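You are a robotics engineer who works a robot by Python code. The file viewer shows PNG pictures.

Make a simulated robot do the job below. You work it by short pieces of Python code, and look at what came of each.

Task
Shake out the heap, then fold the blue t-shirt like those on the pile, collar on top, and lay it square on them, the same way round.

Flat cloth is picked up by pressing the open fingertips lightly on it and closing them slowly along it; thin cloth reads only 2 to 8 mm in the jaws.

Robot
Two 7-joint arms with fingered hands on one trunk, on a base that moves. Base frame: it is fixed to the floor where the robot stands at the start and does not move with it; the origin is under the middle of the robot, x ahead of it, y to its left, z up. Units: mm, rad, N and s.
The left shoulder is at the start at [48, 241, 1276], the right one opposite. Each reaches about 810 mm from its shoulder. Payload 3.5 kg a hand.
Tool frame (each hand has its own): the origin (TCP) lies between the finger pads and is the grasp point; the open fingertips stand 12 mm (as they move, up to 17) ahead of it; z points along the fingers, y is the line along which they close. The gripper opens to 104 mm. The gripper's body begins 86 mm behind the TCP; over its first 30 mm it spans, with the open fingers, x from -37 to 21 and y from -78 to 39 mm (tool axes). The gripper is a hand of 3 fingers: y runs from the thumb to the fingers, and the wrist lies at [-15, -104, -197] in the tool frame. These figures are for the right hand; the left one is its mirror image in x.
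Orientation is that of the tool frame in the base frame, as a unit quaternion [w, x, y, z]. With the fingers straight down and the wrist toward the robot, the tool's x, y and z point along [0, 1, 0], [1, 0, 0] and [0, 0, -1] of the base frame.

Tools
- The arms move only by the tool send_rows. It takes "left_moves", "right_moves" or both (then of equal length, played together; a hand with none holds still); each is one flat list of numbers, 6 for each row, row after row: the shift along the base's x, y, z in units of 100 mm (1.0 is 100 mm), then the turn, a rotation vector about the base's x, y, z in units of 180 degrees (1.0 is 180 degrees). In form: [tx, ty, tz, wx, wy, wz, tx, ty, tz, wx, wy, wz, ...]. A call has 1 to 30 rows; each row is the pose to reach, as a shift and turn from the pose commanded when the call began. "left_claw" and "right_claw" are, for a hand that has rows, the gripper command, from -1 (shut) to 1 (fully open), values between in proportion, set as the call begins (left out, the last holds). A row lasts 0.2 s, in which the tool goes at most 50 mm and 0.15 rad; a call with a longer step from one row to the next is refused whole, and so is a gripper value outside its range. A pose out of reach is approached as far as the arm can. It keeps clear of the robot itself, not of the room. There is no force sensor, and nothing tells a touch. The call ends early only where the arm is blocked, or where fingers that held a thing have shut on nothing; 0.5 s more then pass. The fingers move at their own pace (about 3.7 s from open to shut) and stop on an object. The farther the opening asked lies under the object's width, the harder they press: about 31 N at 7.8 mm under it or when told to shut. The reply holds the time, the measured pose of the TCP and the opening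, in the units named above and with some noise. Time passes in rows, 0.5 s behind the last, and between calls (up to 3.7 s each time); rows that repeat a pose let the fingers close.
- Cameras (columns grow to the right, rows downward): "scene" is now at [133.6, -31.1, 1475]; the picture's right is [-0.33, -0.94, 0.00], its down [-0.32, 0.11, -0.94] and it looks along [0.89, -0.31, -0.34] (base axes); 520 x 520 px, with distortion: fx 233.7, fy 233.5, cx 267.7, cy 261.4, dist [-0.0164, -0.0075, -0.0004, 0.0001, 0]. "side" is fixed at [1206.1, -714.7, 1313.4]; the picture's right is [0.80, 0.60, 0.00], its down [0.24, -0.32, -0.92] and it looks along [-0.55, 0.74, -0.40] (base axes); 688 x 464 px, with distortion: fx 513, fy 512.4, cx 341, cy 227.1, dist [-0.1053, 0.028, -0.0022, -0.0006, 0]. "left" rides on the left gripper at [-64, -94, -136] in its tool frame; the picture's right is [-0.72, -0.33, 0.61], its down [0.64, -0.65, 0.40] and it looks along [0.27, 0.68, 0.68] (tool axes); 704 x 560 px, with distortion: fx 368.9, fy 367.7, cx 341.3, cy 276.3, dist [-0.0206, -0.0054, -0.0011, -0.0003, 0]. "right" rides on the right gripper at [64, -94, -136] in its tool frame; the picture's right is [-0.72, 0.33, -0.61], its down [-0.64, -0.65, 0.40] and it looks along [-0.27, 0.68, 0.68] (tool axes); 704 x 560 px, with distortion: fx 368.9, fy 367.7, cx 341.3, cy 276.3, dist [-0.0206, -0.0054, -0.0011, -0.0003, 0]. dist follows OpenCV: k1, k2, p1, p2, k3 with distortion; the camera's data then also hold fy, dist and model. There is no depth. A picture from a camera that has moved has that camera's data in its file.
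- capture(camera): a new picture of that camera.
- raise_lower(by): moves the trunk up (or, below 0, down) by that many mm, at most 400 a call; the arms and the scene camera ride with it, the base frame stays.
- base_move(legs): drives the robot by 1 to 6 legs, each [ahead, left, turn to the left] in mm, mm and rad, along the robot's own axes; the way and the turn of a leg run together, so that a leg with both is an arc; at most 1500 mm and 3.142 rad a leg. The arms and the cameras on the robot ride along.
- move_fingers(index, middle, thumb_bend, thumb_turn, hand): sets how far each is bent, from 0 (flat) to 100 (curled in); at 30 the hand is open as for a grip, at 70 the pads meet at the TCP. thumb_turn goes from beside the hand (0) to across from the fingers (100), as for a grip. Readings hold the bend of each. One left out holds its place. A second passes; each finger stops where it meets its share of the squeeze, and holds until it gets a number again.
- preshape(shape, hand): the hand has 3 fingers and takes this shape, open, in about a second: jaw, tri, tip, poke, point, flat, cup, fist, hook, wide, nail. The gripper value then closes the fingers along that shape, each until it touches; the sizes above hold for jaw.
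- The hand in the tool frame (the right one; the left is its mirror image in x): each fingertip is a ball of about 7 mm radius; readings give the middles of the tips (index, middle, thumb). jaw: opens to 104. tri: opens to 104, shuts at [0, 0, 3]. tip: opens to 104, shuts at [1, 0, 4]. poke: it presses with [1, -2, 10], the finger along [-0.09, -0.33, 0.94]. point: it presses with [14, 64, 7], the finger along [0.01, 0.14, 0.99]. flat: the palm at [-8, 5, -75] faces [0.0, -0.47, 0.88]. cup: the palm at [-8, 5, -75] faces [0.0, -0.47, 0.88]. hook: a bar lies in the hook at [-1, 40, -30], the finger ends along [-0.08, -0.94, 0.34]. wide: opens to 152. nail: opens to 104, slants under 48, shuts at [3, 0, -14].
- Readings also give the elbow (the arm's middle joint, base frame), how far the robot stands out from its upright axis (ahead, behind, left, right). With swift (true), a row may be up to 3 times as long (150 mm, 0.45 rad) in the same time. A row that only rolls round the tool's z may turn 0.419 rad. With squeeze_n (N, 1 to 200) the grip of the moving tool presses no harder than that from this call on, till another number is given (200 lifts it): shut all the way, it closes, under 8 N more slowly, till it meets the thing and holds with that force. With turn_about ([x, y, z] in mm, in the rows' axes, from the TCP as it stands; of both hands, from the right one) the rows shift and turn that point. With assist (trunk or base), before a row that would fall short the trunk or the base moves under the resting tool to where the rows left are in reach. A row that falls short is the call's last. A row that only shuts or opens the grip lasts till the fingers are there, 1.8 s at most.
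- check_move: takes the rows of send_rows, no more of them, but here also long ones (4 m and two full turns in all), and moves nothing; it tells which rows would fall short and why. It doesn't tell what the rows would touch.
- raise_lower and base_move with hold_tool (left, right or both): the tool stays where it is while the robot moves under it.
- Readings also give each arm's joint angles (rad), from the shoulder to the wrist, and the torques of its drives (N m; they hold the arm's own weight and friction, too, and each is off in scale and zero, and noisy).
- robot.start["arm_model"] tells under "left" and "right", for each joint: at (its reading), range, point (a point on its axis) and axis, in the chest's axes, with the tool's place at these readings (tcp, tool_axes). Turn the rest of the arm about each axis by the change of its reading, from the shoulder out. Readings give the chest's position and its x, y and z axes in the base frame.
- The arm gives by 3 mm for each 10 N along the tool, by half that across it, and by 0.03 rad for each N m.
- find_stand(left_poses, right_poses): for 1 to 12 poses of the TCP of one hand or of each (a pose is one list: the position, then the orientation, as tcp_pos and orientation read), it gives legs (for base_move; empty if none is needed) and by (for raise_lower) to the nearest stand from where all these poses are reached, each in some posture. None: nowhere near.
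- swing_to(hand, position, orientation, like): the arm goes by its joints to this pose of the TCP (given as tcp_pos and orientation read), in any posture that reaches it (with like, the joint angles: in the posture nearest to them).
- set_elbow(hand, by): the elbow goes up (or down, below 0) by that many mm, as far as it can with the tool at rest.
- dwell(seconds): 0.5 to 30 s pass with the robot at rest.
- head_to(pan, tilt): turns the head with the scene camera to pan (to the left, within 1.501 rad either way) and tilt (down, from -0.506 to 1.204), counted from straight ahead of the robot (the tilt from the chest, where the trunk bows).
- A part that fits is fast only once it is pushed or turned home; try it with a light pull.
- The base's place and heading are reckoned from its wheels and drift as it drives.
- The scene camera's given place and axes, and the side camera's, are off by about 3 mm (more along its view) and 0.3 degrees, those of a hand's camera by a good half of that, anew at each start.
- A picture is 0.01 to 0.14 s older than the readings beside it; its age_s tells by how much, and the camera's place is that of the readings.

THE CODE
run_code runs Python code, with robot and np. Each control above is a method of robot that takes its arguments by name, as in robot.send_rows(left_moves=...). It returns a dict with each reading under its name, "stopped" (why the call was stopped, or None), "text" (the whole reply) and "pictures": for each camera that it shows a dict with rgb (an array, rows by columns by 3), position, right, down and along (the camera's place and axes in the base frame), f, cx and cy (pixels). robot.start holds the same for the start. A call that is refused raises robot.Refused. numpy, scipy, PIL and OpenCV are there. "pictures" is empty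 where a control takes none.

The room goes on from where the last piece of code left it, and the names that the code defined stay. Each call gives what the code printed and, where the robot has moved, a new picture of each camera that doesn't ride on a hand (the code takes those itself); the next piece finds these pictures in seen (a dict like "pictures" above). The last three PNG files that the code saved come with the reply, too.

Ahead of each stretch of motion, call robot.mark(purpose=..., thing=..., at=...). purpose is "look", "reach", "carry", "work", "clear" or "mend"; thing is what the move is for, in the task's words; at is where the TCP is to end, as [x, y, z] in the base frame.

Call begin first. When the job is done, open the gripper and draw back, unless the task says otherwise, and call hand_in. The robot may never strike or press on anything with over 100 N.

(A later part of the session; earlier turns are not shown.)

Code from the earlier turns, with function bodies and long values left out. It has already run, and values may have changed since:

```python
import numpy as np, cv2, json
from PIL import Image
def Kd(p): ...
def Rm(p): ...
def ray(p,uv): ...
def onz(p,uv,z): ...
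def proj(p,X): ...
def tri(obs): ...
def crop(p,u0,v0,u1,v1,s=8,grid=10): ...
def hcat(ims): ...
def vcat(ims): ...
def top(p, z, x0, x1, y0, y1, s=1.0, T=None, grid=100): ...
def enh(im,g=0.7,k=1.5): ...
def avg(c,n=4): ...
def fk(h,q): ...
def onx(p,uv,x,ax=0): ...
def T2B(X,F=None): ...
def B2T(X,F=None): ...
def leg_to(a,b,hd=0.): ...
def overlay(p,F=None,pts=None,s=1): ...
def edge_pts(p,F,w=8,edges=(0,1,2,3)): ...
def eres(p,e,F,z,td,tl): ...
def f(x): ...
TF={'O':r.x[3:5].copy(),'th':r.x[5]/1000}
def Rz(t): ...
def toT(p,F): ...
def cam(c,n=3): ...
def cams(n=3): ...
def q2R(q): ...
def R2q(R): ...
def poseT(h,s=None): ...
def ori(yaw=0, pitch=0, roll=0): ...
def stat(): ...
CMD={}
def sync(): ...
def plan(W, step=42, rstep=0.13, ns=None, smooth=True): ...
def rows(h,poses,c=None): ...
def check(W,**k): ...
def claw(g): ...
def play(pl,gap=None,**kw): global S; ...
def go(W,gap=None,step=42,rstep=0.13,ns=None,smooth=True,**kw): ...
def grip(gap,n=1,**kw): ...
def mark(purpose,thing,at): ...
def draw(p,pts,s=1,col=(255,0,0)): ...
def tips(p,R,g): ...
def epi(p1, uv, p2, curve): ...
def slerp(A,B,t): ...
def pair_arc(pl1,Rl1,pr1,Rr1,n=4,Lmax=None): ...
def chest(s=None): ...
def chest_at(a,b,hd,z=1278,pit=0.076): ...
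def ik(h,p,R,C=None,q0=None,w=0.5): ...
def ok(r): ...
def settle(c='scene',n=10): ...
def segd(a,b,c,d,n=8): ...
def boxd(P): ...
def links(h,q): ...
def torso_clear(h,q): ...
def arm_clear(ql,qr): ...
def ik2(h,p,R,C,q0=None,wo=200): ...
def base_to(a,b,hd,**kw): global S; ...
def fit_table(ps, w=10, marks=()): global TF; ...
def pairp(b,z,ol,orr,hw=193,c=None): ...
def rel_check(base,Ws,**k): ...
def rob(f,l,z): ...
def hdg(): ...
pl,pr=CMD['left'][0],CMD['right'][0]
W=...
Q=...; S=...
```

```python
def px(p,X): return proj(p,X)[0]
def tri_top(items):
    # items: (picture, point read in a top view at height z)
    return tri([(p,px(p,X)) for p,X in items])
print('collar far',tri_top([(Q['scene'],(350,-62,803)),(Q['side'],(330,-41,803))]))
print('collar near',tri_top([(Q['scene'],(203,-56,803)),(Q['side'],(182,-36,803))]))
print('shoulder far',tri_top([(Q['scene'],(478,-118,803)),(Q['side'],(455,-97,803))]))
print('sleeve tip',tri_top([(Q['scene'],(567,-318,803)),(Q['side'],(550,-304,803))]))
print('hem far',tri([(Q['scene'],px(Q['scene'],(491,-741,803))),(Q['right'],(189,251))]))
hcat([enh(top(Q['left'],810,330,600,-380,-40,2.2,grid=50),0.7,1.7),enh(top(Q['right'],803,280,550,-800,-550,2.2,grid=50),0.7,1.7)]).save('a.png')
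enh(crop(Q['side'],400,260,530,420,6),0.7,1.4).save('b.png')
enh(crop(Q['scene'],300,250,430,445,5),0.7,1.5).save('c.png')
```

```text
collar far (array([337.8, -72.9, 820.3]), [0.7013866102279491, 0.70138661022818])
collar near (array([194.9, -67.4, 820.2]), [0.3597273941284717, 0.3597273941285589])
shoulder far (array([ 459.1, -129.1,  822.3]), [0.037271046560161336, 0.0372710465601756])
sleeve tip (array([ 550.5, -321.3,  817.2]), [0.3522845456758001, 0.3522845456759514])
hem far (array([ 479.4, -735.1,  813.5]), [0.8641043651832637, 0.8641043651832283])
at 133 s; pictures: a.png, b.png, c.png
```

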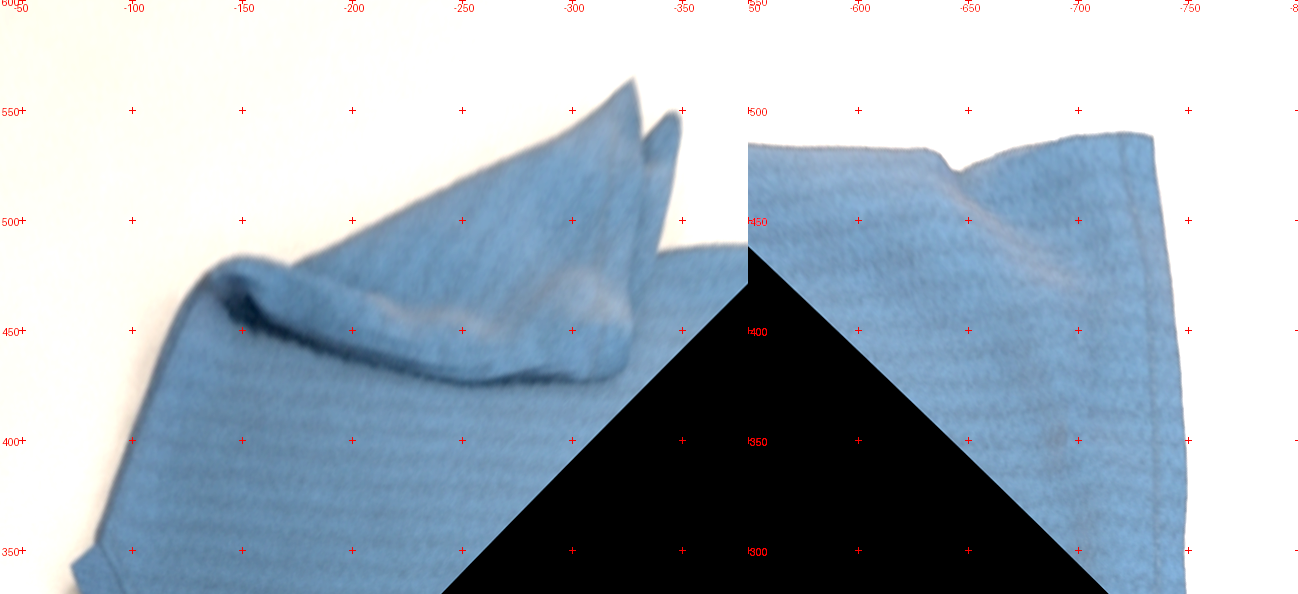

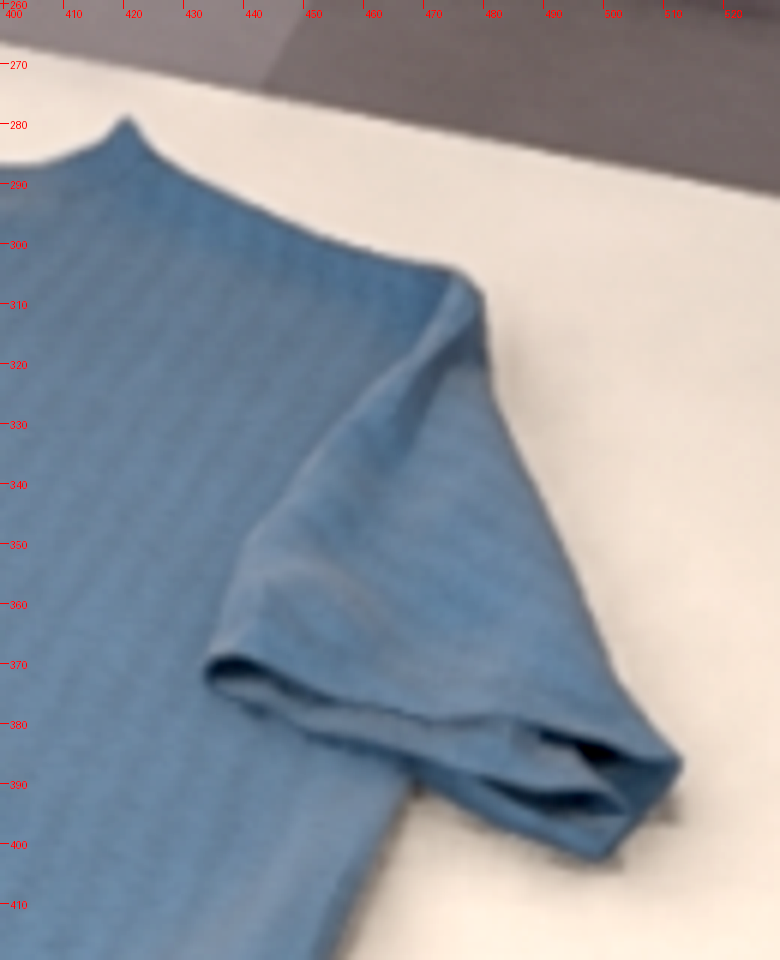

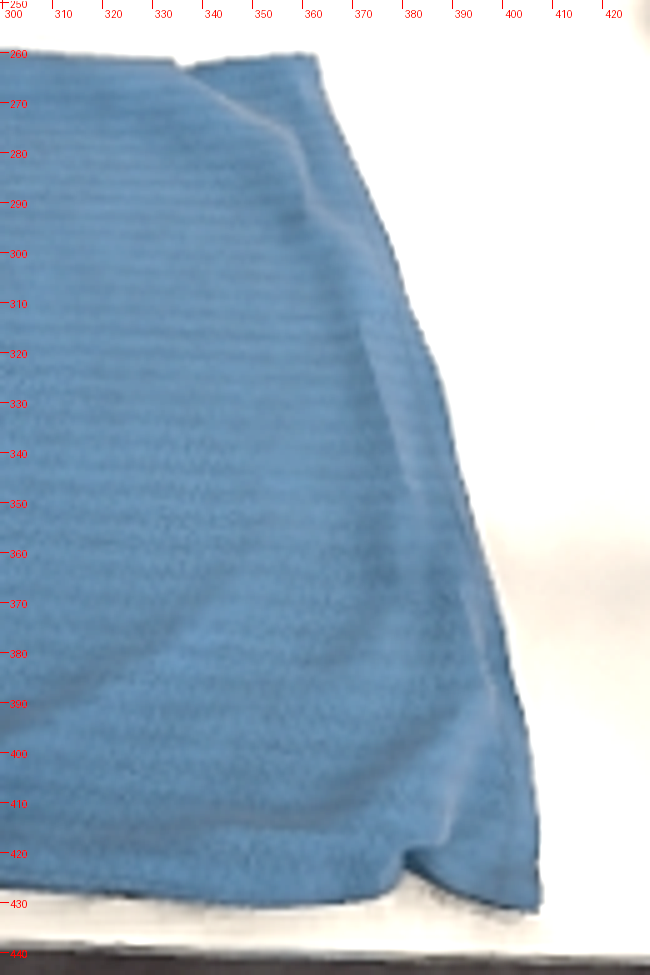

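```python
print(S['left_fingertips'],S['right_fingertips'])
Ro=ori(0,0,0)
GL=np.array([463,-150,808.]);GR=np.array([471,-714,808.])
W={'left':[(GL+[-40,20,110],ori(0,4,0)),(GL+[0,0,40],Ro)],'right':[(GR+[-40,-20,110],ori(0,4,0)),(GR+[0,0,40],Ro)]}
if ok(check({'left':W['left']+[(GL,Ro)],'right':W['right']+[(GR,Ro)]})):
    mark('reach','the t-shirt\'s far side',GR)
    go(W,gap={'left':46,'right':42},step=[42,30]); stat(); print(S['left_fingertips'],S['right_fingertips'])
    Q=cams(1)
    hcat([draw(Q['left'],tips(GL,Ro,46)),draw(Q['right'],tips(GR,Ro,42))]).save('a.png')
```

```text
[[-6.4, 33.8, 4.0], [11.6, 34.5, 3.6], [-0.3, -34.3, 2.7]] [[6.6, 34.1, 4.4], [-10.8, 33.6, 3.5], [0.5, -35.2, 2.8]]
8 rows: every row is in reach
left fingertips at the last pose, as now bent (base frame): [[950.0, 56.0, 804.0], [946.0, 72.0, 804.0], [882.0, 46.0, 805.0]]
right fingertips at the last pose, as now bent (base frame): [[1085.0, -480.0, 804.0], [1089.0, -496.0, 804.0], [1019.0, -501.0, 805.0]]
t 135.5 stopped None base [-218.9 -448.6] 2.2 chest [-172.2 -444.3 1207.1] pitch 0.122 -0.126
left [ 462.9 -150.5  848.2] z [0.0, -0.0, -1.0] y [1.0, -0.0, 0.0] gap 45.8 q [1.38, 0.52, -1.52, 0.9, 1.1, -0.72, 0.52] tq [16.24, 3.09, 5.14, 0.48, 0.04, 0.66, 0.13] elb [  96.2  -68.1 1119. ]
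right [ 470.8 -714.9  848.2] z [0.0, 0.0, -1.0] y [1.0, 0.0, 0.0] gap 42.2 q [0.98, 0.4, -0.55, 1.01, 0.5, -1.05, 0.27] tq [13.43, 2.36, 3.54, 4.49, -0.04, 0.47, 0.12] elb [  91.3 -779.1 1037. ]
[[-5.8, 30.1, 4.2], [10.7, 29.7, 3.7], [-0.8, -30.8, 3.0]] [[5.7, 28.9, 4.2], [-11.5, 28.5, 4.2], [-0.7, -28.8, 3.8]]
at 135 s; pictures: scene, side, a.png
```

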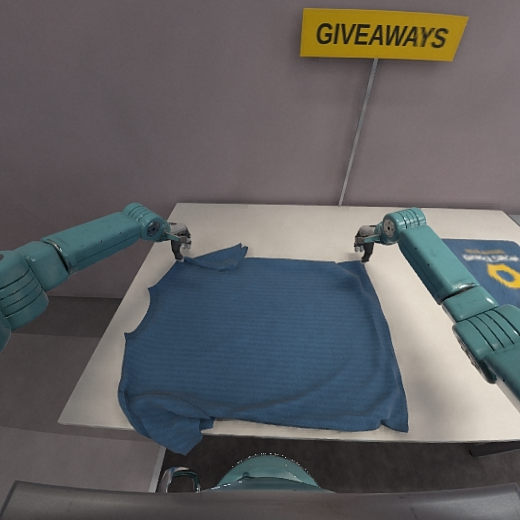

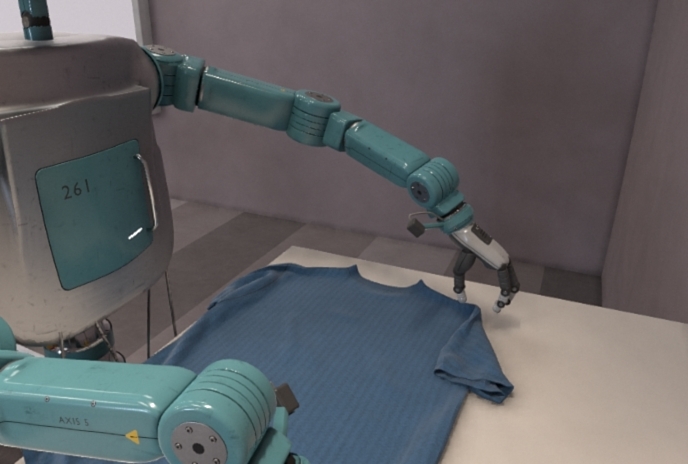

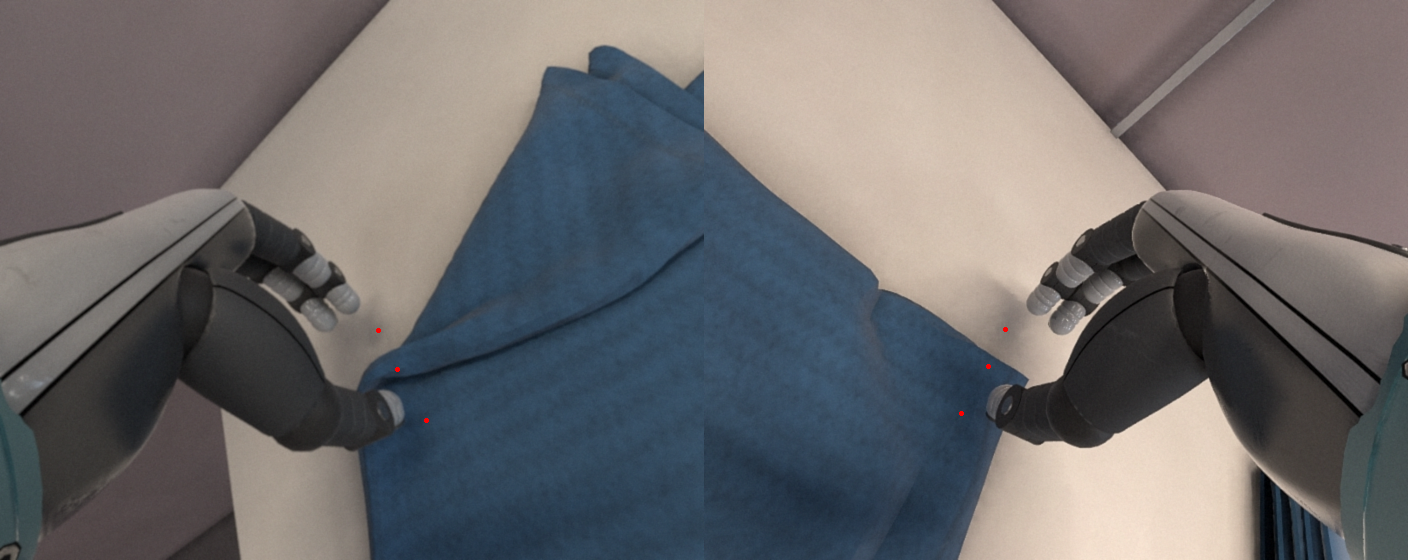

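```python
def tq(): print('  z',[round(poseT(h)[0][2],1) for h in('left','right')],'gap',[S[h+'_finger_gap'] for h in('left','right')],'tq',S['left_joint torques'],S['right_joint torques'])
go({'left':[(GL+[0,0,8],Ro),(GL+[0,0,.5],Ro)],'right':[(GR+[0,0,8],Ro),(GR+[0,0,.5],Ro)]},ns=[2,1]); tq()
grip({'left':0,'right':0}); tq()
Q=cams(1)
hcat([Image.fromarray(Q['left']['rgb']),Image.fromarray(Q['right']['rgb'])]).save('a.png')
```

```text
z [np.float64(813.9), np.float64(812.9)] gap [46.4, 42.7] tq [10.0, 2.06, 2.52, -0.17, 0.32, -0.09, -0.02] [10.23, 1.42, 1.74, 2.07, 0.12, -0.04, 0.01]
  z [np.float64(813.4), np.float64(813.5)] gap [0.0, 0.0] tq [11.16, 2.87, 2.9, 0.05, 0.14, 0.26, 0.05] [9.31, 2.51, 1.85, 2.44, -0.05, -0.1, -0.01]
at 139 s; pictures: scene, side, a.png
```

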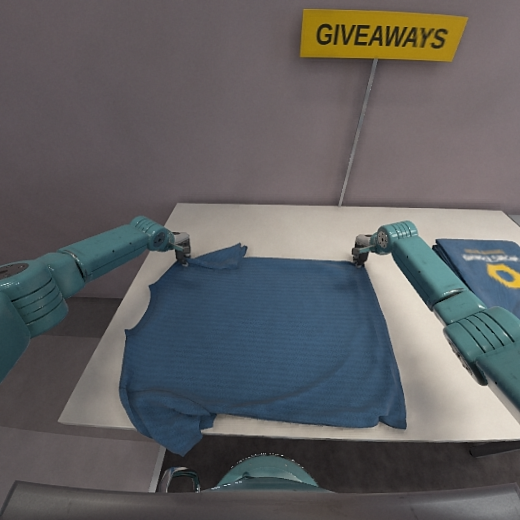

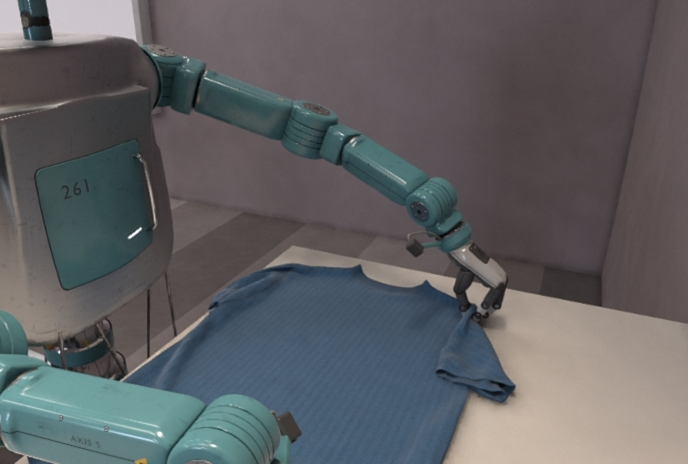

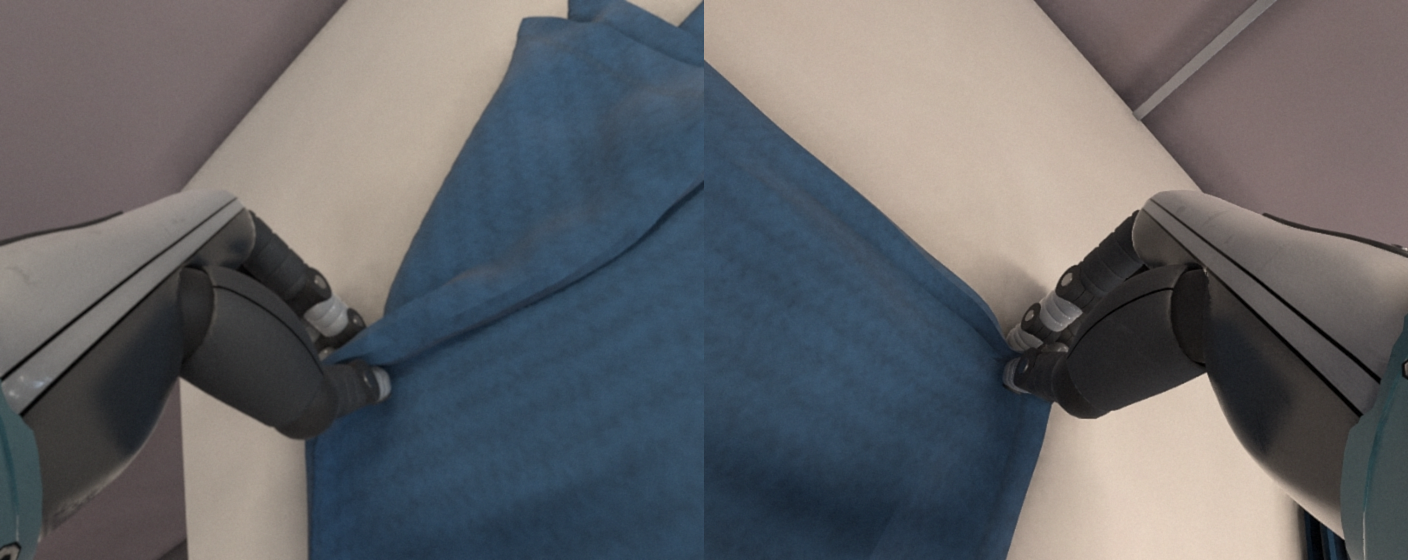

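```python
def blue(im):
    a=np.asarray(im).astype(float); return (a[...,2]>a[...,0]*1.25+4)&(a[...,2]>a[...,1]*1.08)
def edges_a(p,z,bs,a0=-60,a1=650):
    im=top(p,z,a0,a1,-900,0,2,grid=0); m=blue(im); o=[]
    for b in bs:
        c=np.where(m[:,int(-b*2)])[0]; o.append((b,a1-c.max()/2,a1-c.min()/2) if len(c) else None)
    return o
print(edges_a(Q['scene'],803,[-380,-450,-550,-620,-690]))
enh(top(Q['scene'],803,-100,650,-850,0,1.2,grid=50),0.7,1.4).save('a.png')
W={'left':[((448,-148,835),ori(0,3,0)),((410,-145,875),ori(0,12,0)),((375,-144,895),ori(0,25,0))],
   'right':[((455,-717,835),ori(0,3,0)),((412,-722,878),ori(0,12,0)),((370,-724,898),ori(0,25,0))]}
mark('work','fold the far side in',(340,-722,822))
go(W,step=16,rstep=0.08); stat(); Q=cams(1)
hcat([Image.fromarray(Q['left']['rgb']),Image.fromarray(Q['right']['rgb'])]).save('b.png')
```

```text
[(-380, np.float64(32.5), np.float64(492.5)), (-450, np.float64(27.0), np.float64(490.5)), (-550, np.float64(22.5), np.float64(487.0)), (-620, np.float64(19.5), np.float64(486.0)), (-690, np.float64(21.5), np.float64(483.5))]
t 141.6 stopped None base [-218.8 -448.6] 2.2 chest [-171.7 -444.5 1207.1] pitch 0.122 -0.127
left [ 374.8 -144.6  895.3] z [0.42, 0.0, -0.91] y [0.91, 0.0, 0.42] gap 0.0 q [1.1, 1.0, -1.38, 1.8, 0.08, -0.77, 1.4] tq [11.68, 4.93, 6.46, 0.74, -0.23, 0.1, 0.05] elb [ -12.6   40.9 1104. ]
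right [ 369.9 -724.3  898. ] z [0.42, 0.0, -0.91] y [0.91, -0.0, 0.42] gap 0.0 q [0.37, 0.68, -0.35, 1.92, 0.15, -0.92, 0.67] tq [8.22, 5.39, 4.76, 3.73, -0.3, 0.53, 0.06] elb [ -53.2 -864.1  978. ]
at 142 s; pictures: scene, side, a.png, b.png
```

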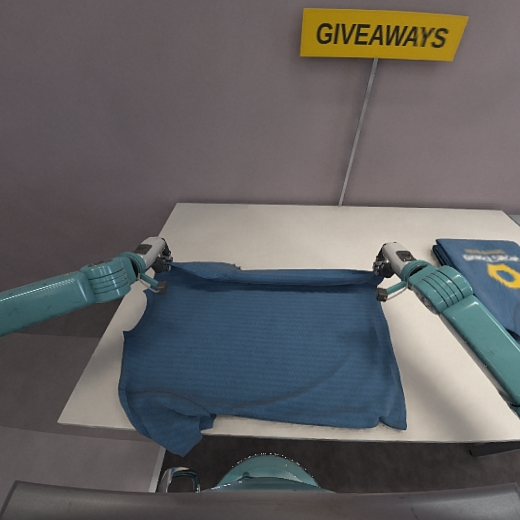

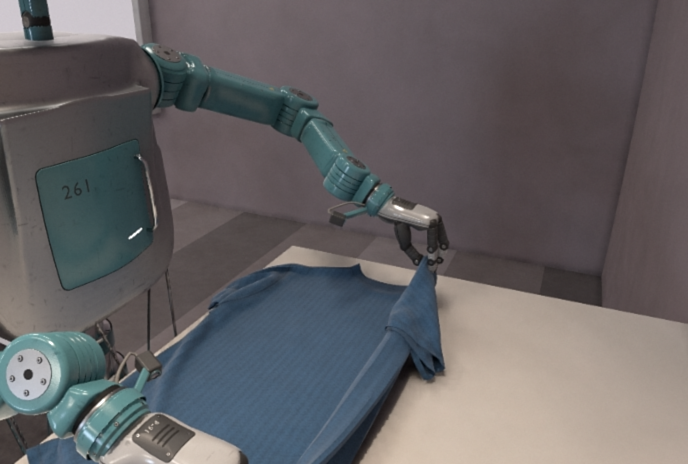

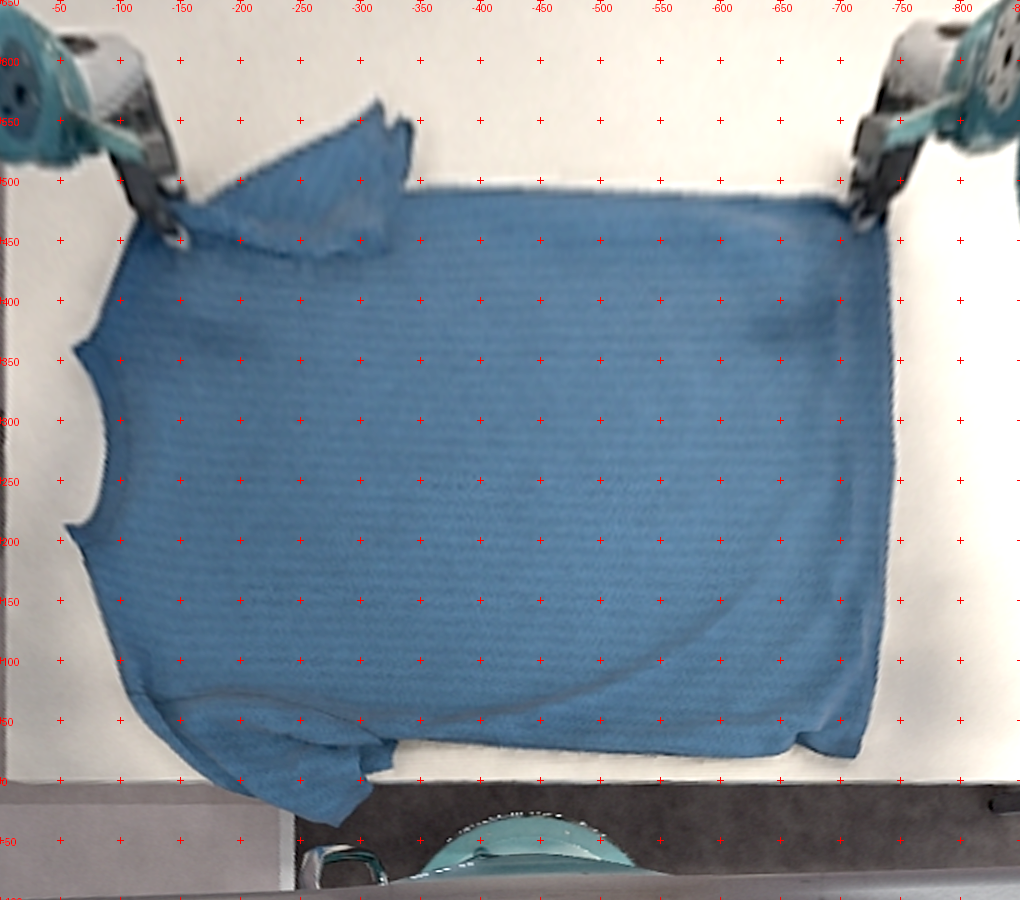

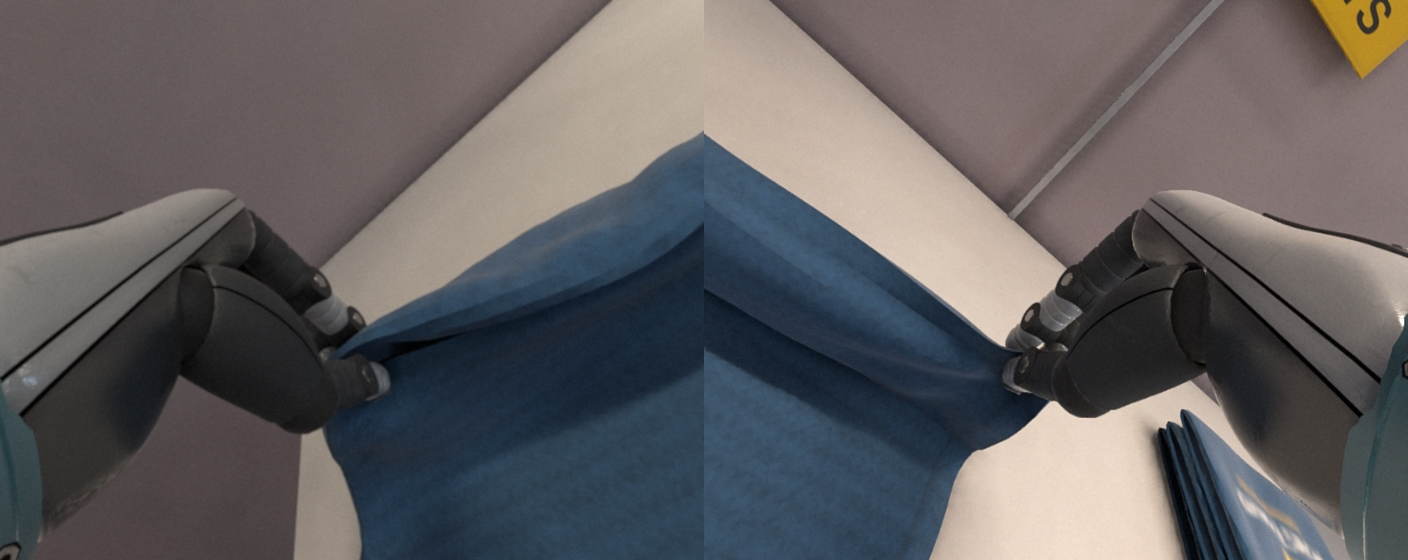

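```python
W={'left':[((350,-143,870),ori(0,38,0)),((345,-143,828),ori(0,48,0))],
   'right':[((335,-726,870),ori(0,38,0)),((322,-726,826),ori(0,48,0))]}
if ok(check(W,step=16,rstep=0.08)):
    go(W,step=16,rstep=0.08); stat(); Q=cams(2)
    print(edges_a(Q['scene'],815,[-250,-300,-380,-450,-550,-620,-690]))
    enh(top(Q['scene'],815,-100,550,-850,0,1.4,grid=50),0.7,1.4).save('a.png')
    enh(top(Q['side'],808,-100,550,-850,0,1.4,grid=50),0.7,1.4).save('c.png')
    hcat([Image.fromarray(Q['left']['rgb']),Image.fromarray(Q['right']['rgb'])]).save('b.png')
```

```text
6 rows: every row is in reach
left fingertips at the last pose, as now bent (base frame): [[800.0, 27.0, 825.0], [795.0, 44.0, 823.0], [790.0, 31.0, 814.0]]
right fingertips at the last pose, as now bent (base frame): [[913.0, -533.0, 824.0], [916.0, -550.0, 823.0], [906.0, -541.0, 815.0]]
t 144.2 stopped None base [-218.9 -448.6] 2.2 chest [-172.5 -444.7 1207.5] pitch 0.121 -0.126
left [ 344.9 -143.   828.6] z [0.74, -0.0, -0.67] y [0.67, -0.0, 0.74] gap 0.0 q [0.64, 0.9, -1.26, 1.63, -1.05, -0.82, 2.15] tq [8.43, 7.01, 4.91, 1.81, 0.0, -0.38, 0.0] elb [ -59.7   20.1 1027.9]
right [ 321.3 -726.3  825.8] z [0.74, 0.0, -0.67] y [0.67, -0.0, 0.74] gap 0.0 q [-0.08, 0.24, 0.0, 1.77, -0.59, -0.11, 0.83] tq [4.19, 3.45, 1.52, 5.02, 0.12, 0.35, 0.08] elb [-172.9 -757.7  912. ]
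[(-250, np.float64(-28.5), np.float64(401.0)), (-300, np.float64(-23.5), np.float64(414.0)), (-380, np.float64(30.5), np.float64(370.5)), (-450, np.float64(24.5), np.float64(371.0)), (-550, np.float64(20.0), np.float64(373.5)), (-620, np.float64(17.5), np.float64(377.5)), (-690, np.float64(18.5), np.float64(378.0))]
at 144 s; pictures: scene, side, a.png, c.png, b.png
```

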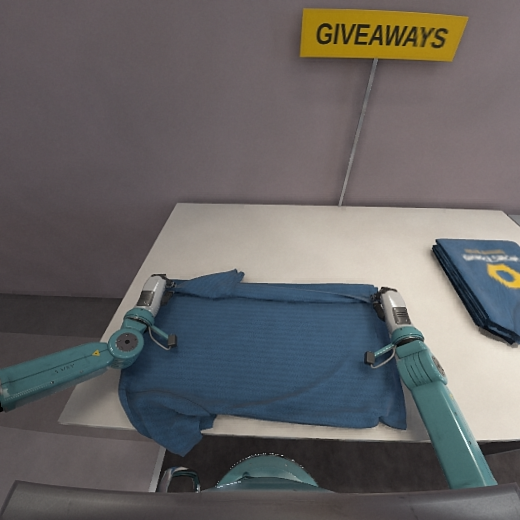

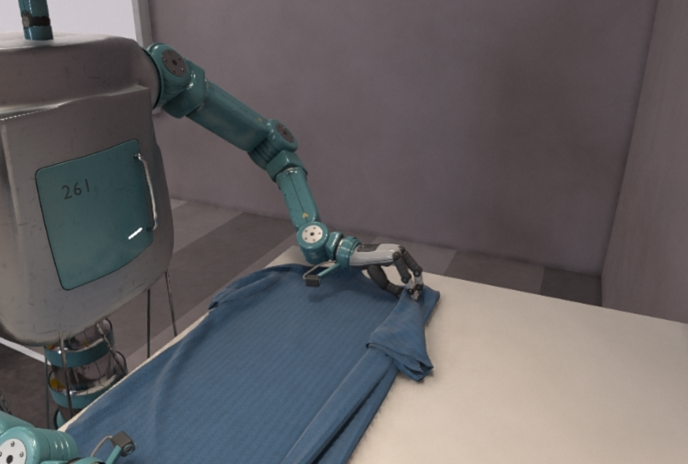

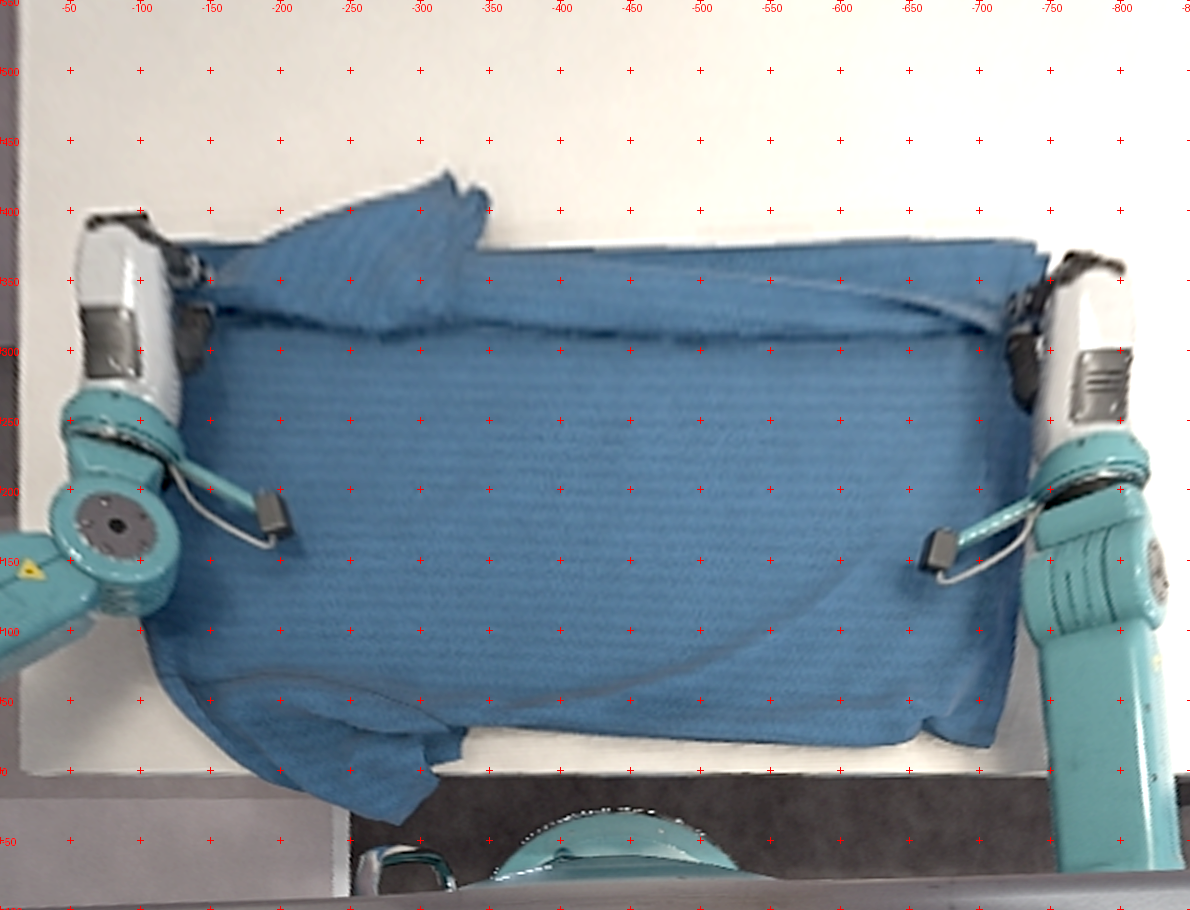

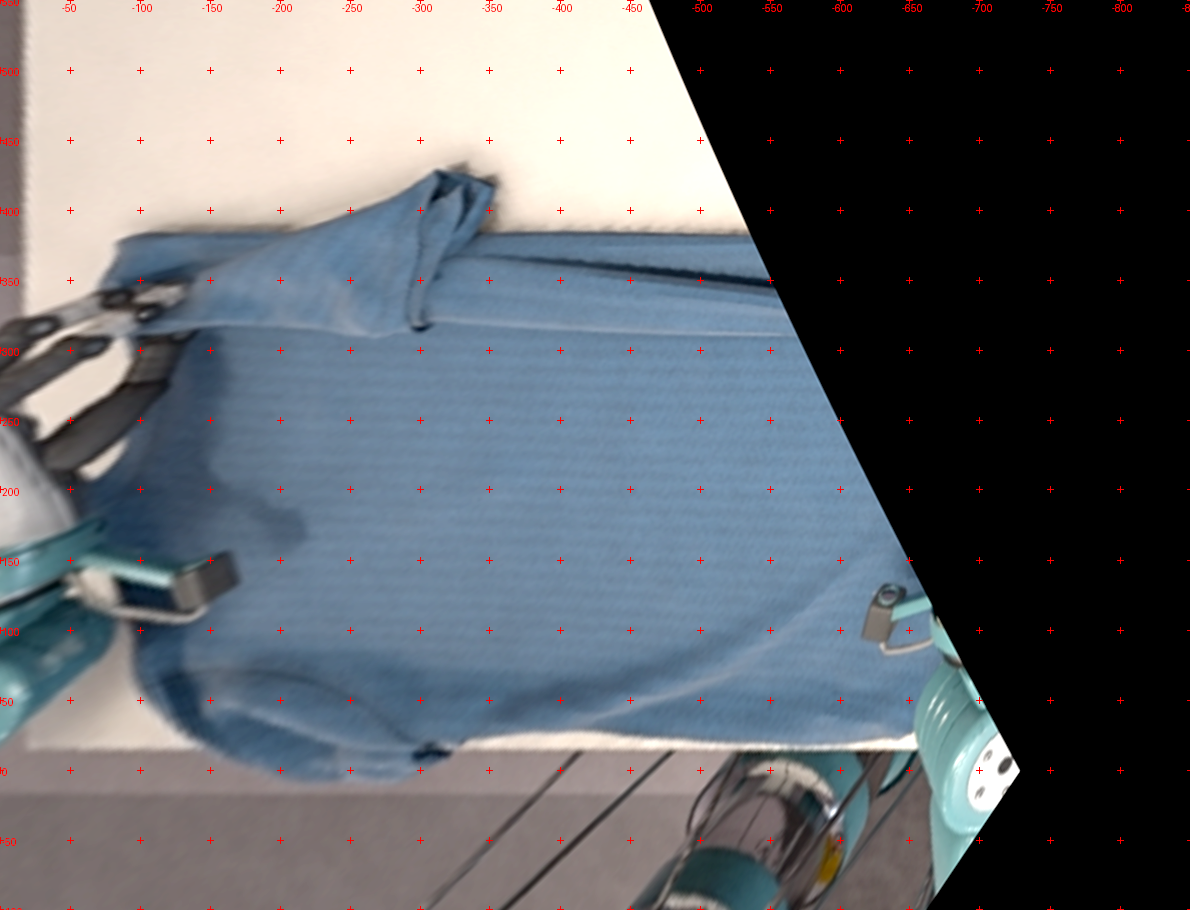

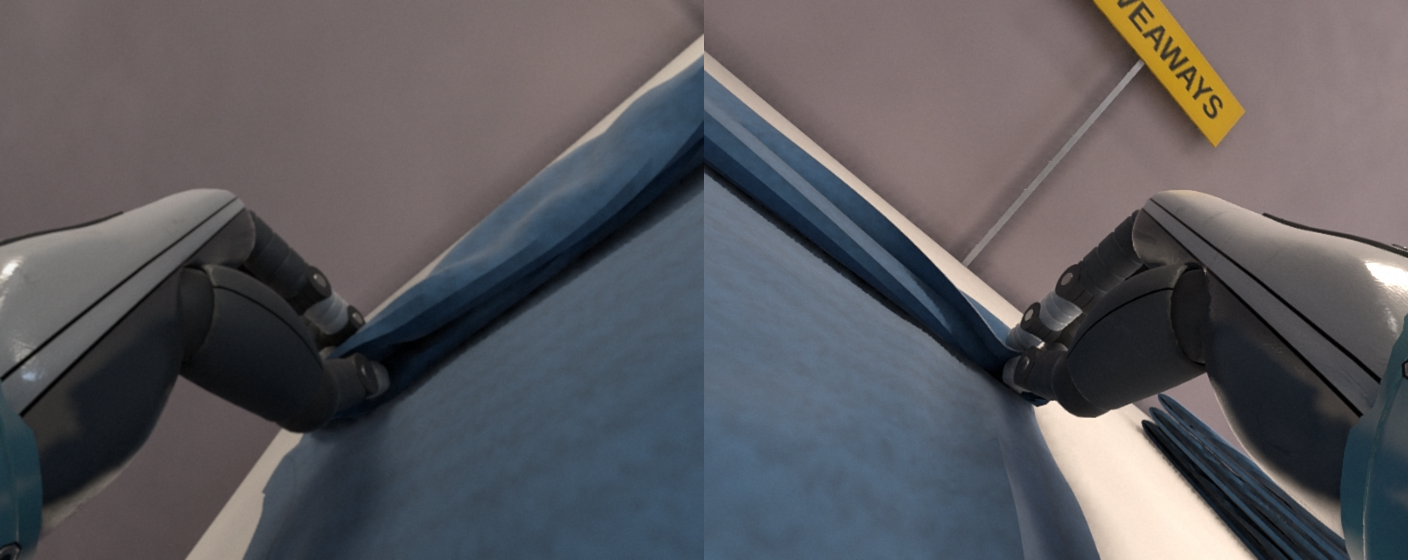

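```python
W={'left':[((366,-143,850),ori(0,42,0)),((386,-143,826),ori(0,45,0))],
   'right':[((329,-726,838),ori(0,46,0)),((334,-726,823),ori(0,48,0))]}
go(W,step=14,rstep=0.08); Q=cams(2)
print(edges_a(Q['side'],808,[-100,-130,-380,-450,-500]),edges_a(Q['scene'],812,[-550,-620,-690]))
enh(top(Q['scene'],815,-100,550,-850,0,1.4,grid=50),0.7,1.4).save('a.png')
enh(top(Q['side'],808,150,550,-600,0,2,grid=50),0.7,1.4).save('b.png')
```

```text
[(-100, np.float64(68.5), np.float64(392.5)), (-130, np.float64(32.5), np.float64(403.5)), (-380, np.float64(30.5), np.float64(388.0)), (-450, np.float64(27.5), np.float64(384.0)), (-500, np.float64(23.5), np.float64(382.5))] [(-550, np.float64(20.5), np.float64(379.5)), (-620, np.float64(17.5), np.float64(381.5)), (-690, np.float64(20.0), np.float64(382.0))]
at 146 s; pictures: scene, side, a.png, b.png
```

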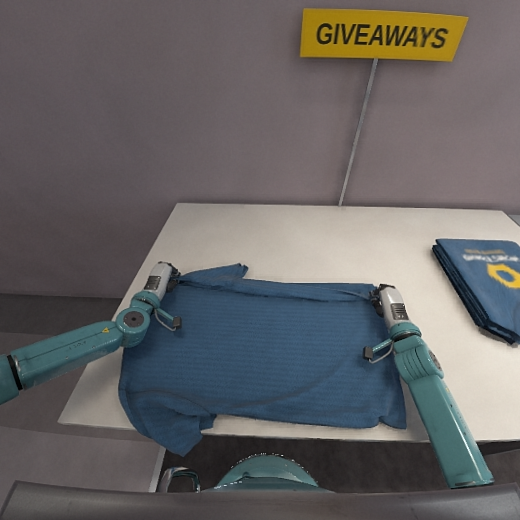

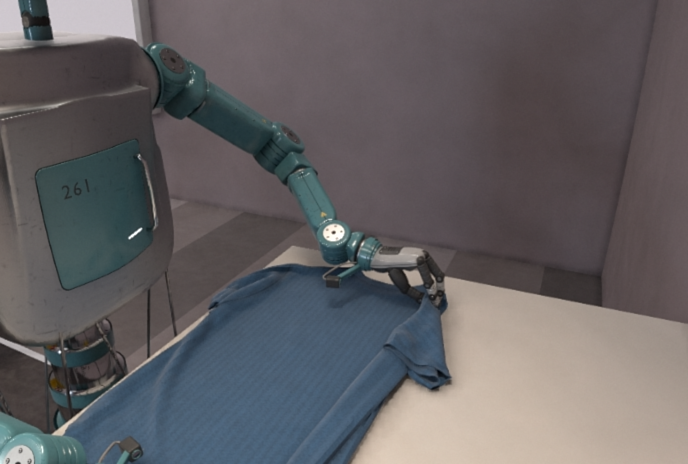

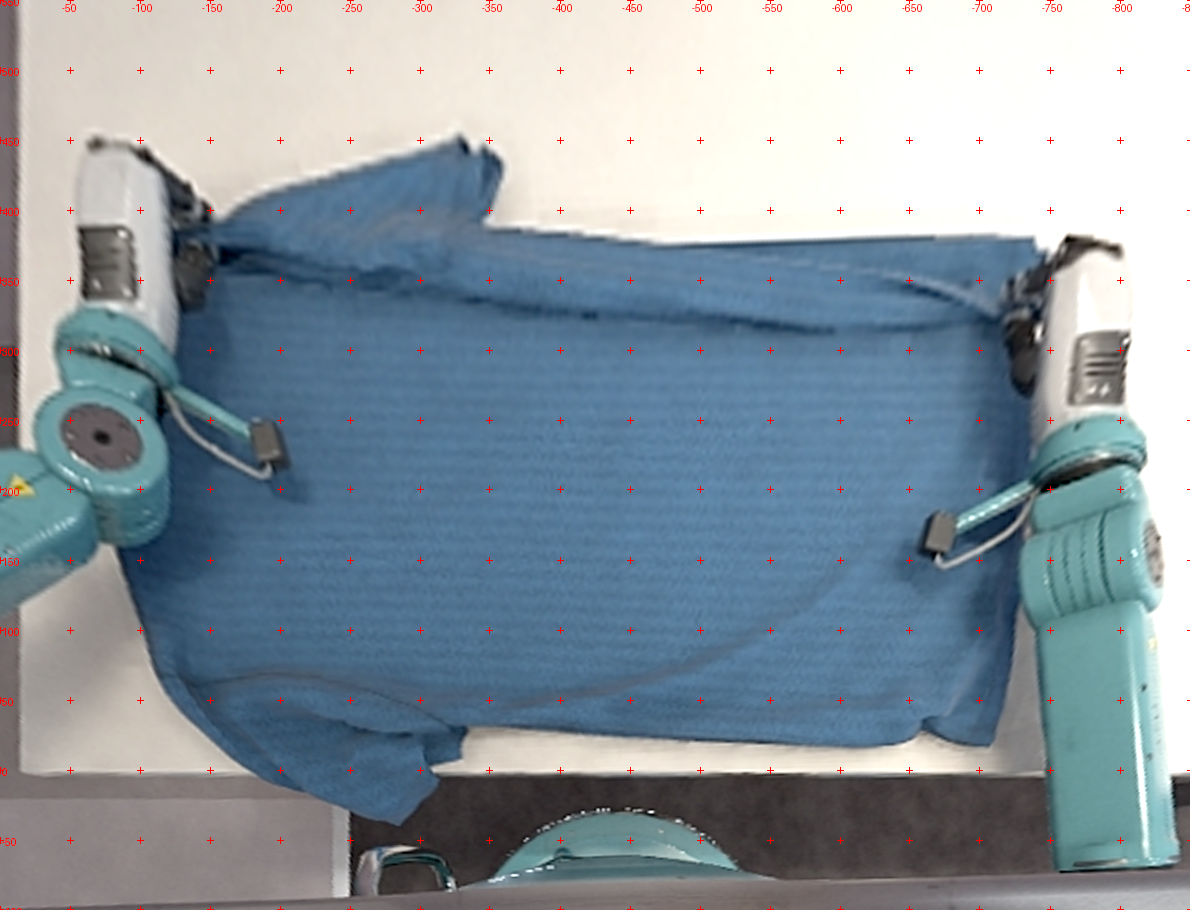

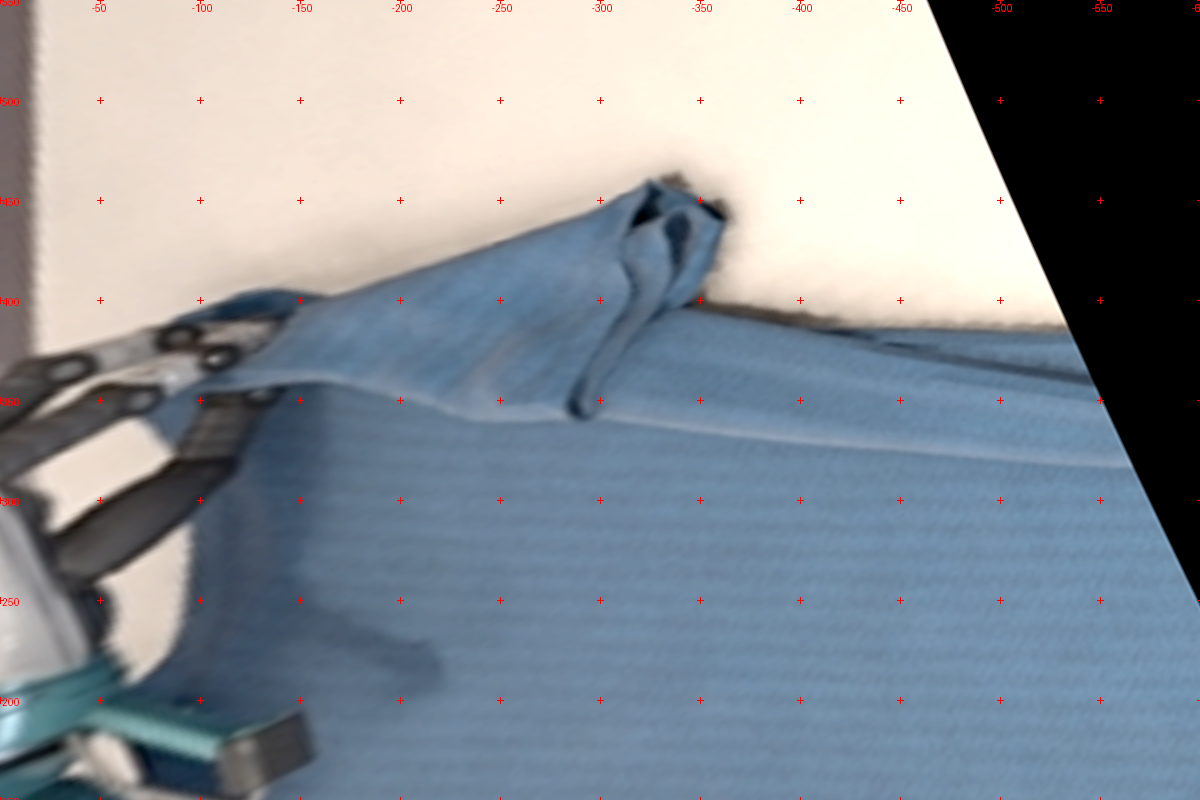

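```python
pl,Rl=CMD['left']
mark('clear','the t-shirt\'s far shoulder',pl+[-35,0,30])
play({'left':[(pl+[0,0,3],Rl)]*4},gap={'left':20})
mark('reach','the far sleeve',(350,-295,880))
go({'left':[(pl+[-30,0,18],Rl),(pl+[-50,-50,65],ori(0,25,0)),((340,-275,895),ori(0,10,0))]},gap={'left':34},step=[18,35,35])
stat(); Q=cams(2); Q9=Q
enh(top(Q['scene'],815,-100,550,-850,0,1.2,grid=50),0.7,1.4).save('a.png')
enh(crop(Q['side'],340,250,480,410,6),0.7,1.5).save('b.png')
enh(Image.fromarray(Q['left']['rgb']).resize((1408,1120),Image.BICUBIC),0.7,1.6).save('c.png')
```

```text
t 149.5 stopped None base [-218.9 -448.6] 2.2 chest [-172.4 -444.  1207.3] pitch 0.121 -0.126
left [ 338.9 -275.3  895.5] z [0.17, 0.0, -0.99] y [0.99, -0.0, 0.17] gap 35.2 q [1.18, 0.69, -1.36, 1.87, 0.4, -1.23, 1.24] tq [12.03, 3.16, 6.65, 1.85, -0.4, 0.44, 0.16] elb [  52.9  -25.  1087. ]
right [ 333.4 -726.2  823.6] z [0.74, 0.0, -0.67] y [0.67, -0.0, 0.74] gap 0.0 q [-0.04, 0.24, 0.0, 1.72, -0.58, -0.1, 0.83] tq [3.92, 3.67, 1.79, 4.37, 0.04, 0.4, 0.1] elb [-161.  -755.4  911. ]
at 150 s; pictures: scene, side, a.png, b.png, c.png
```

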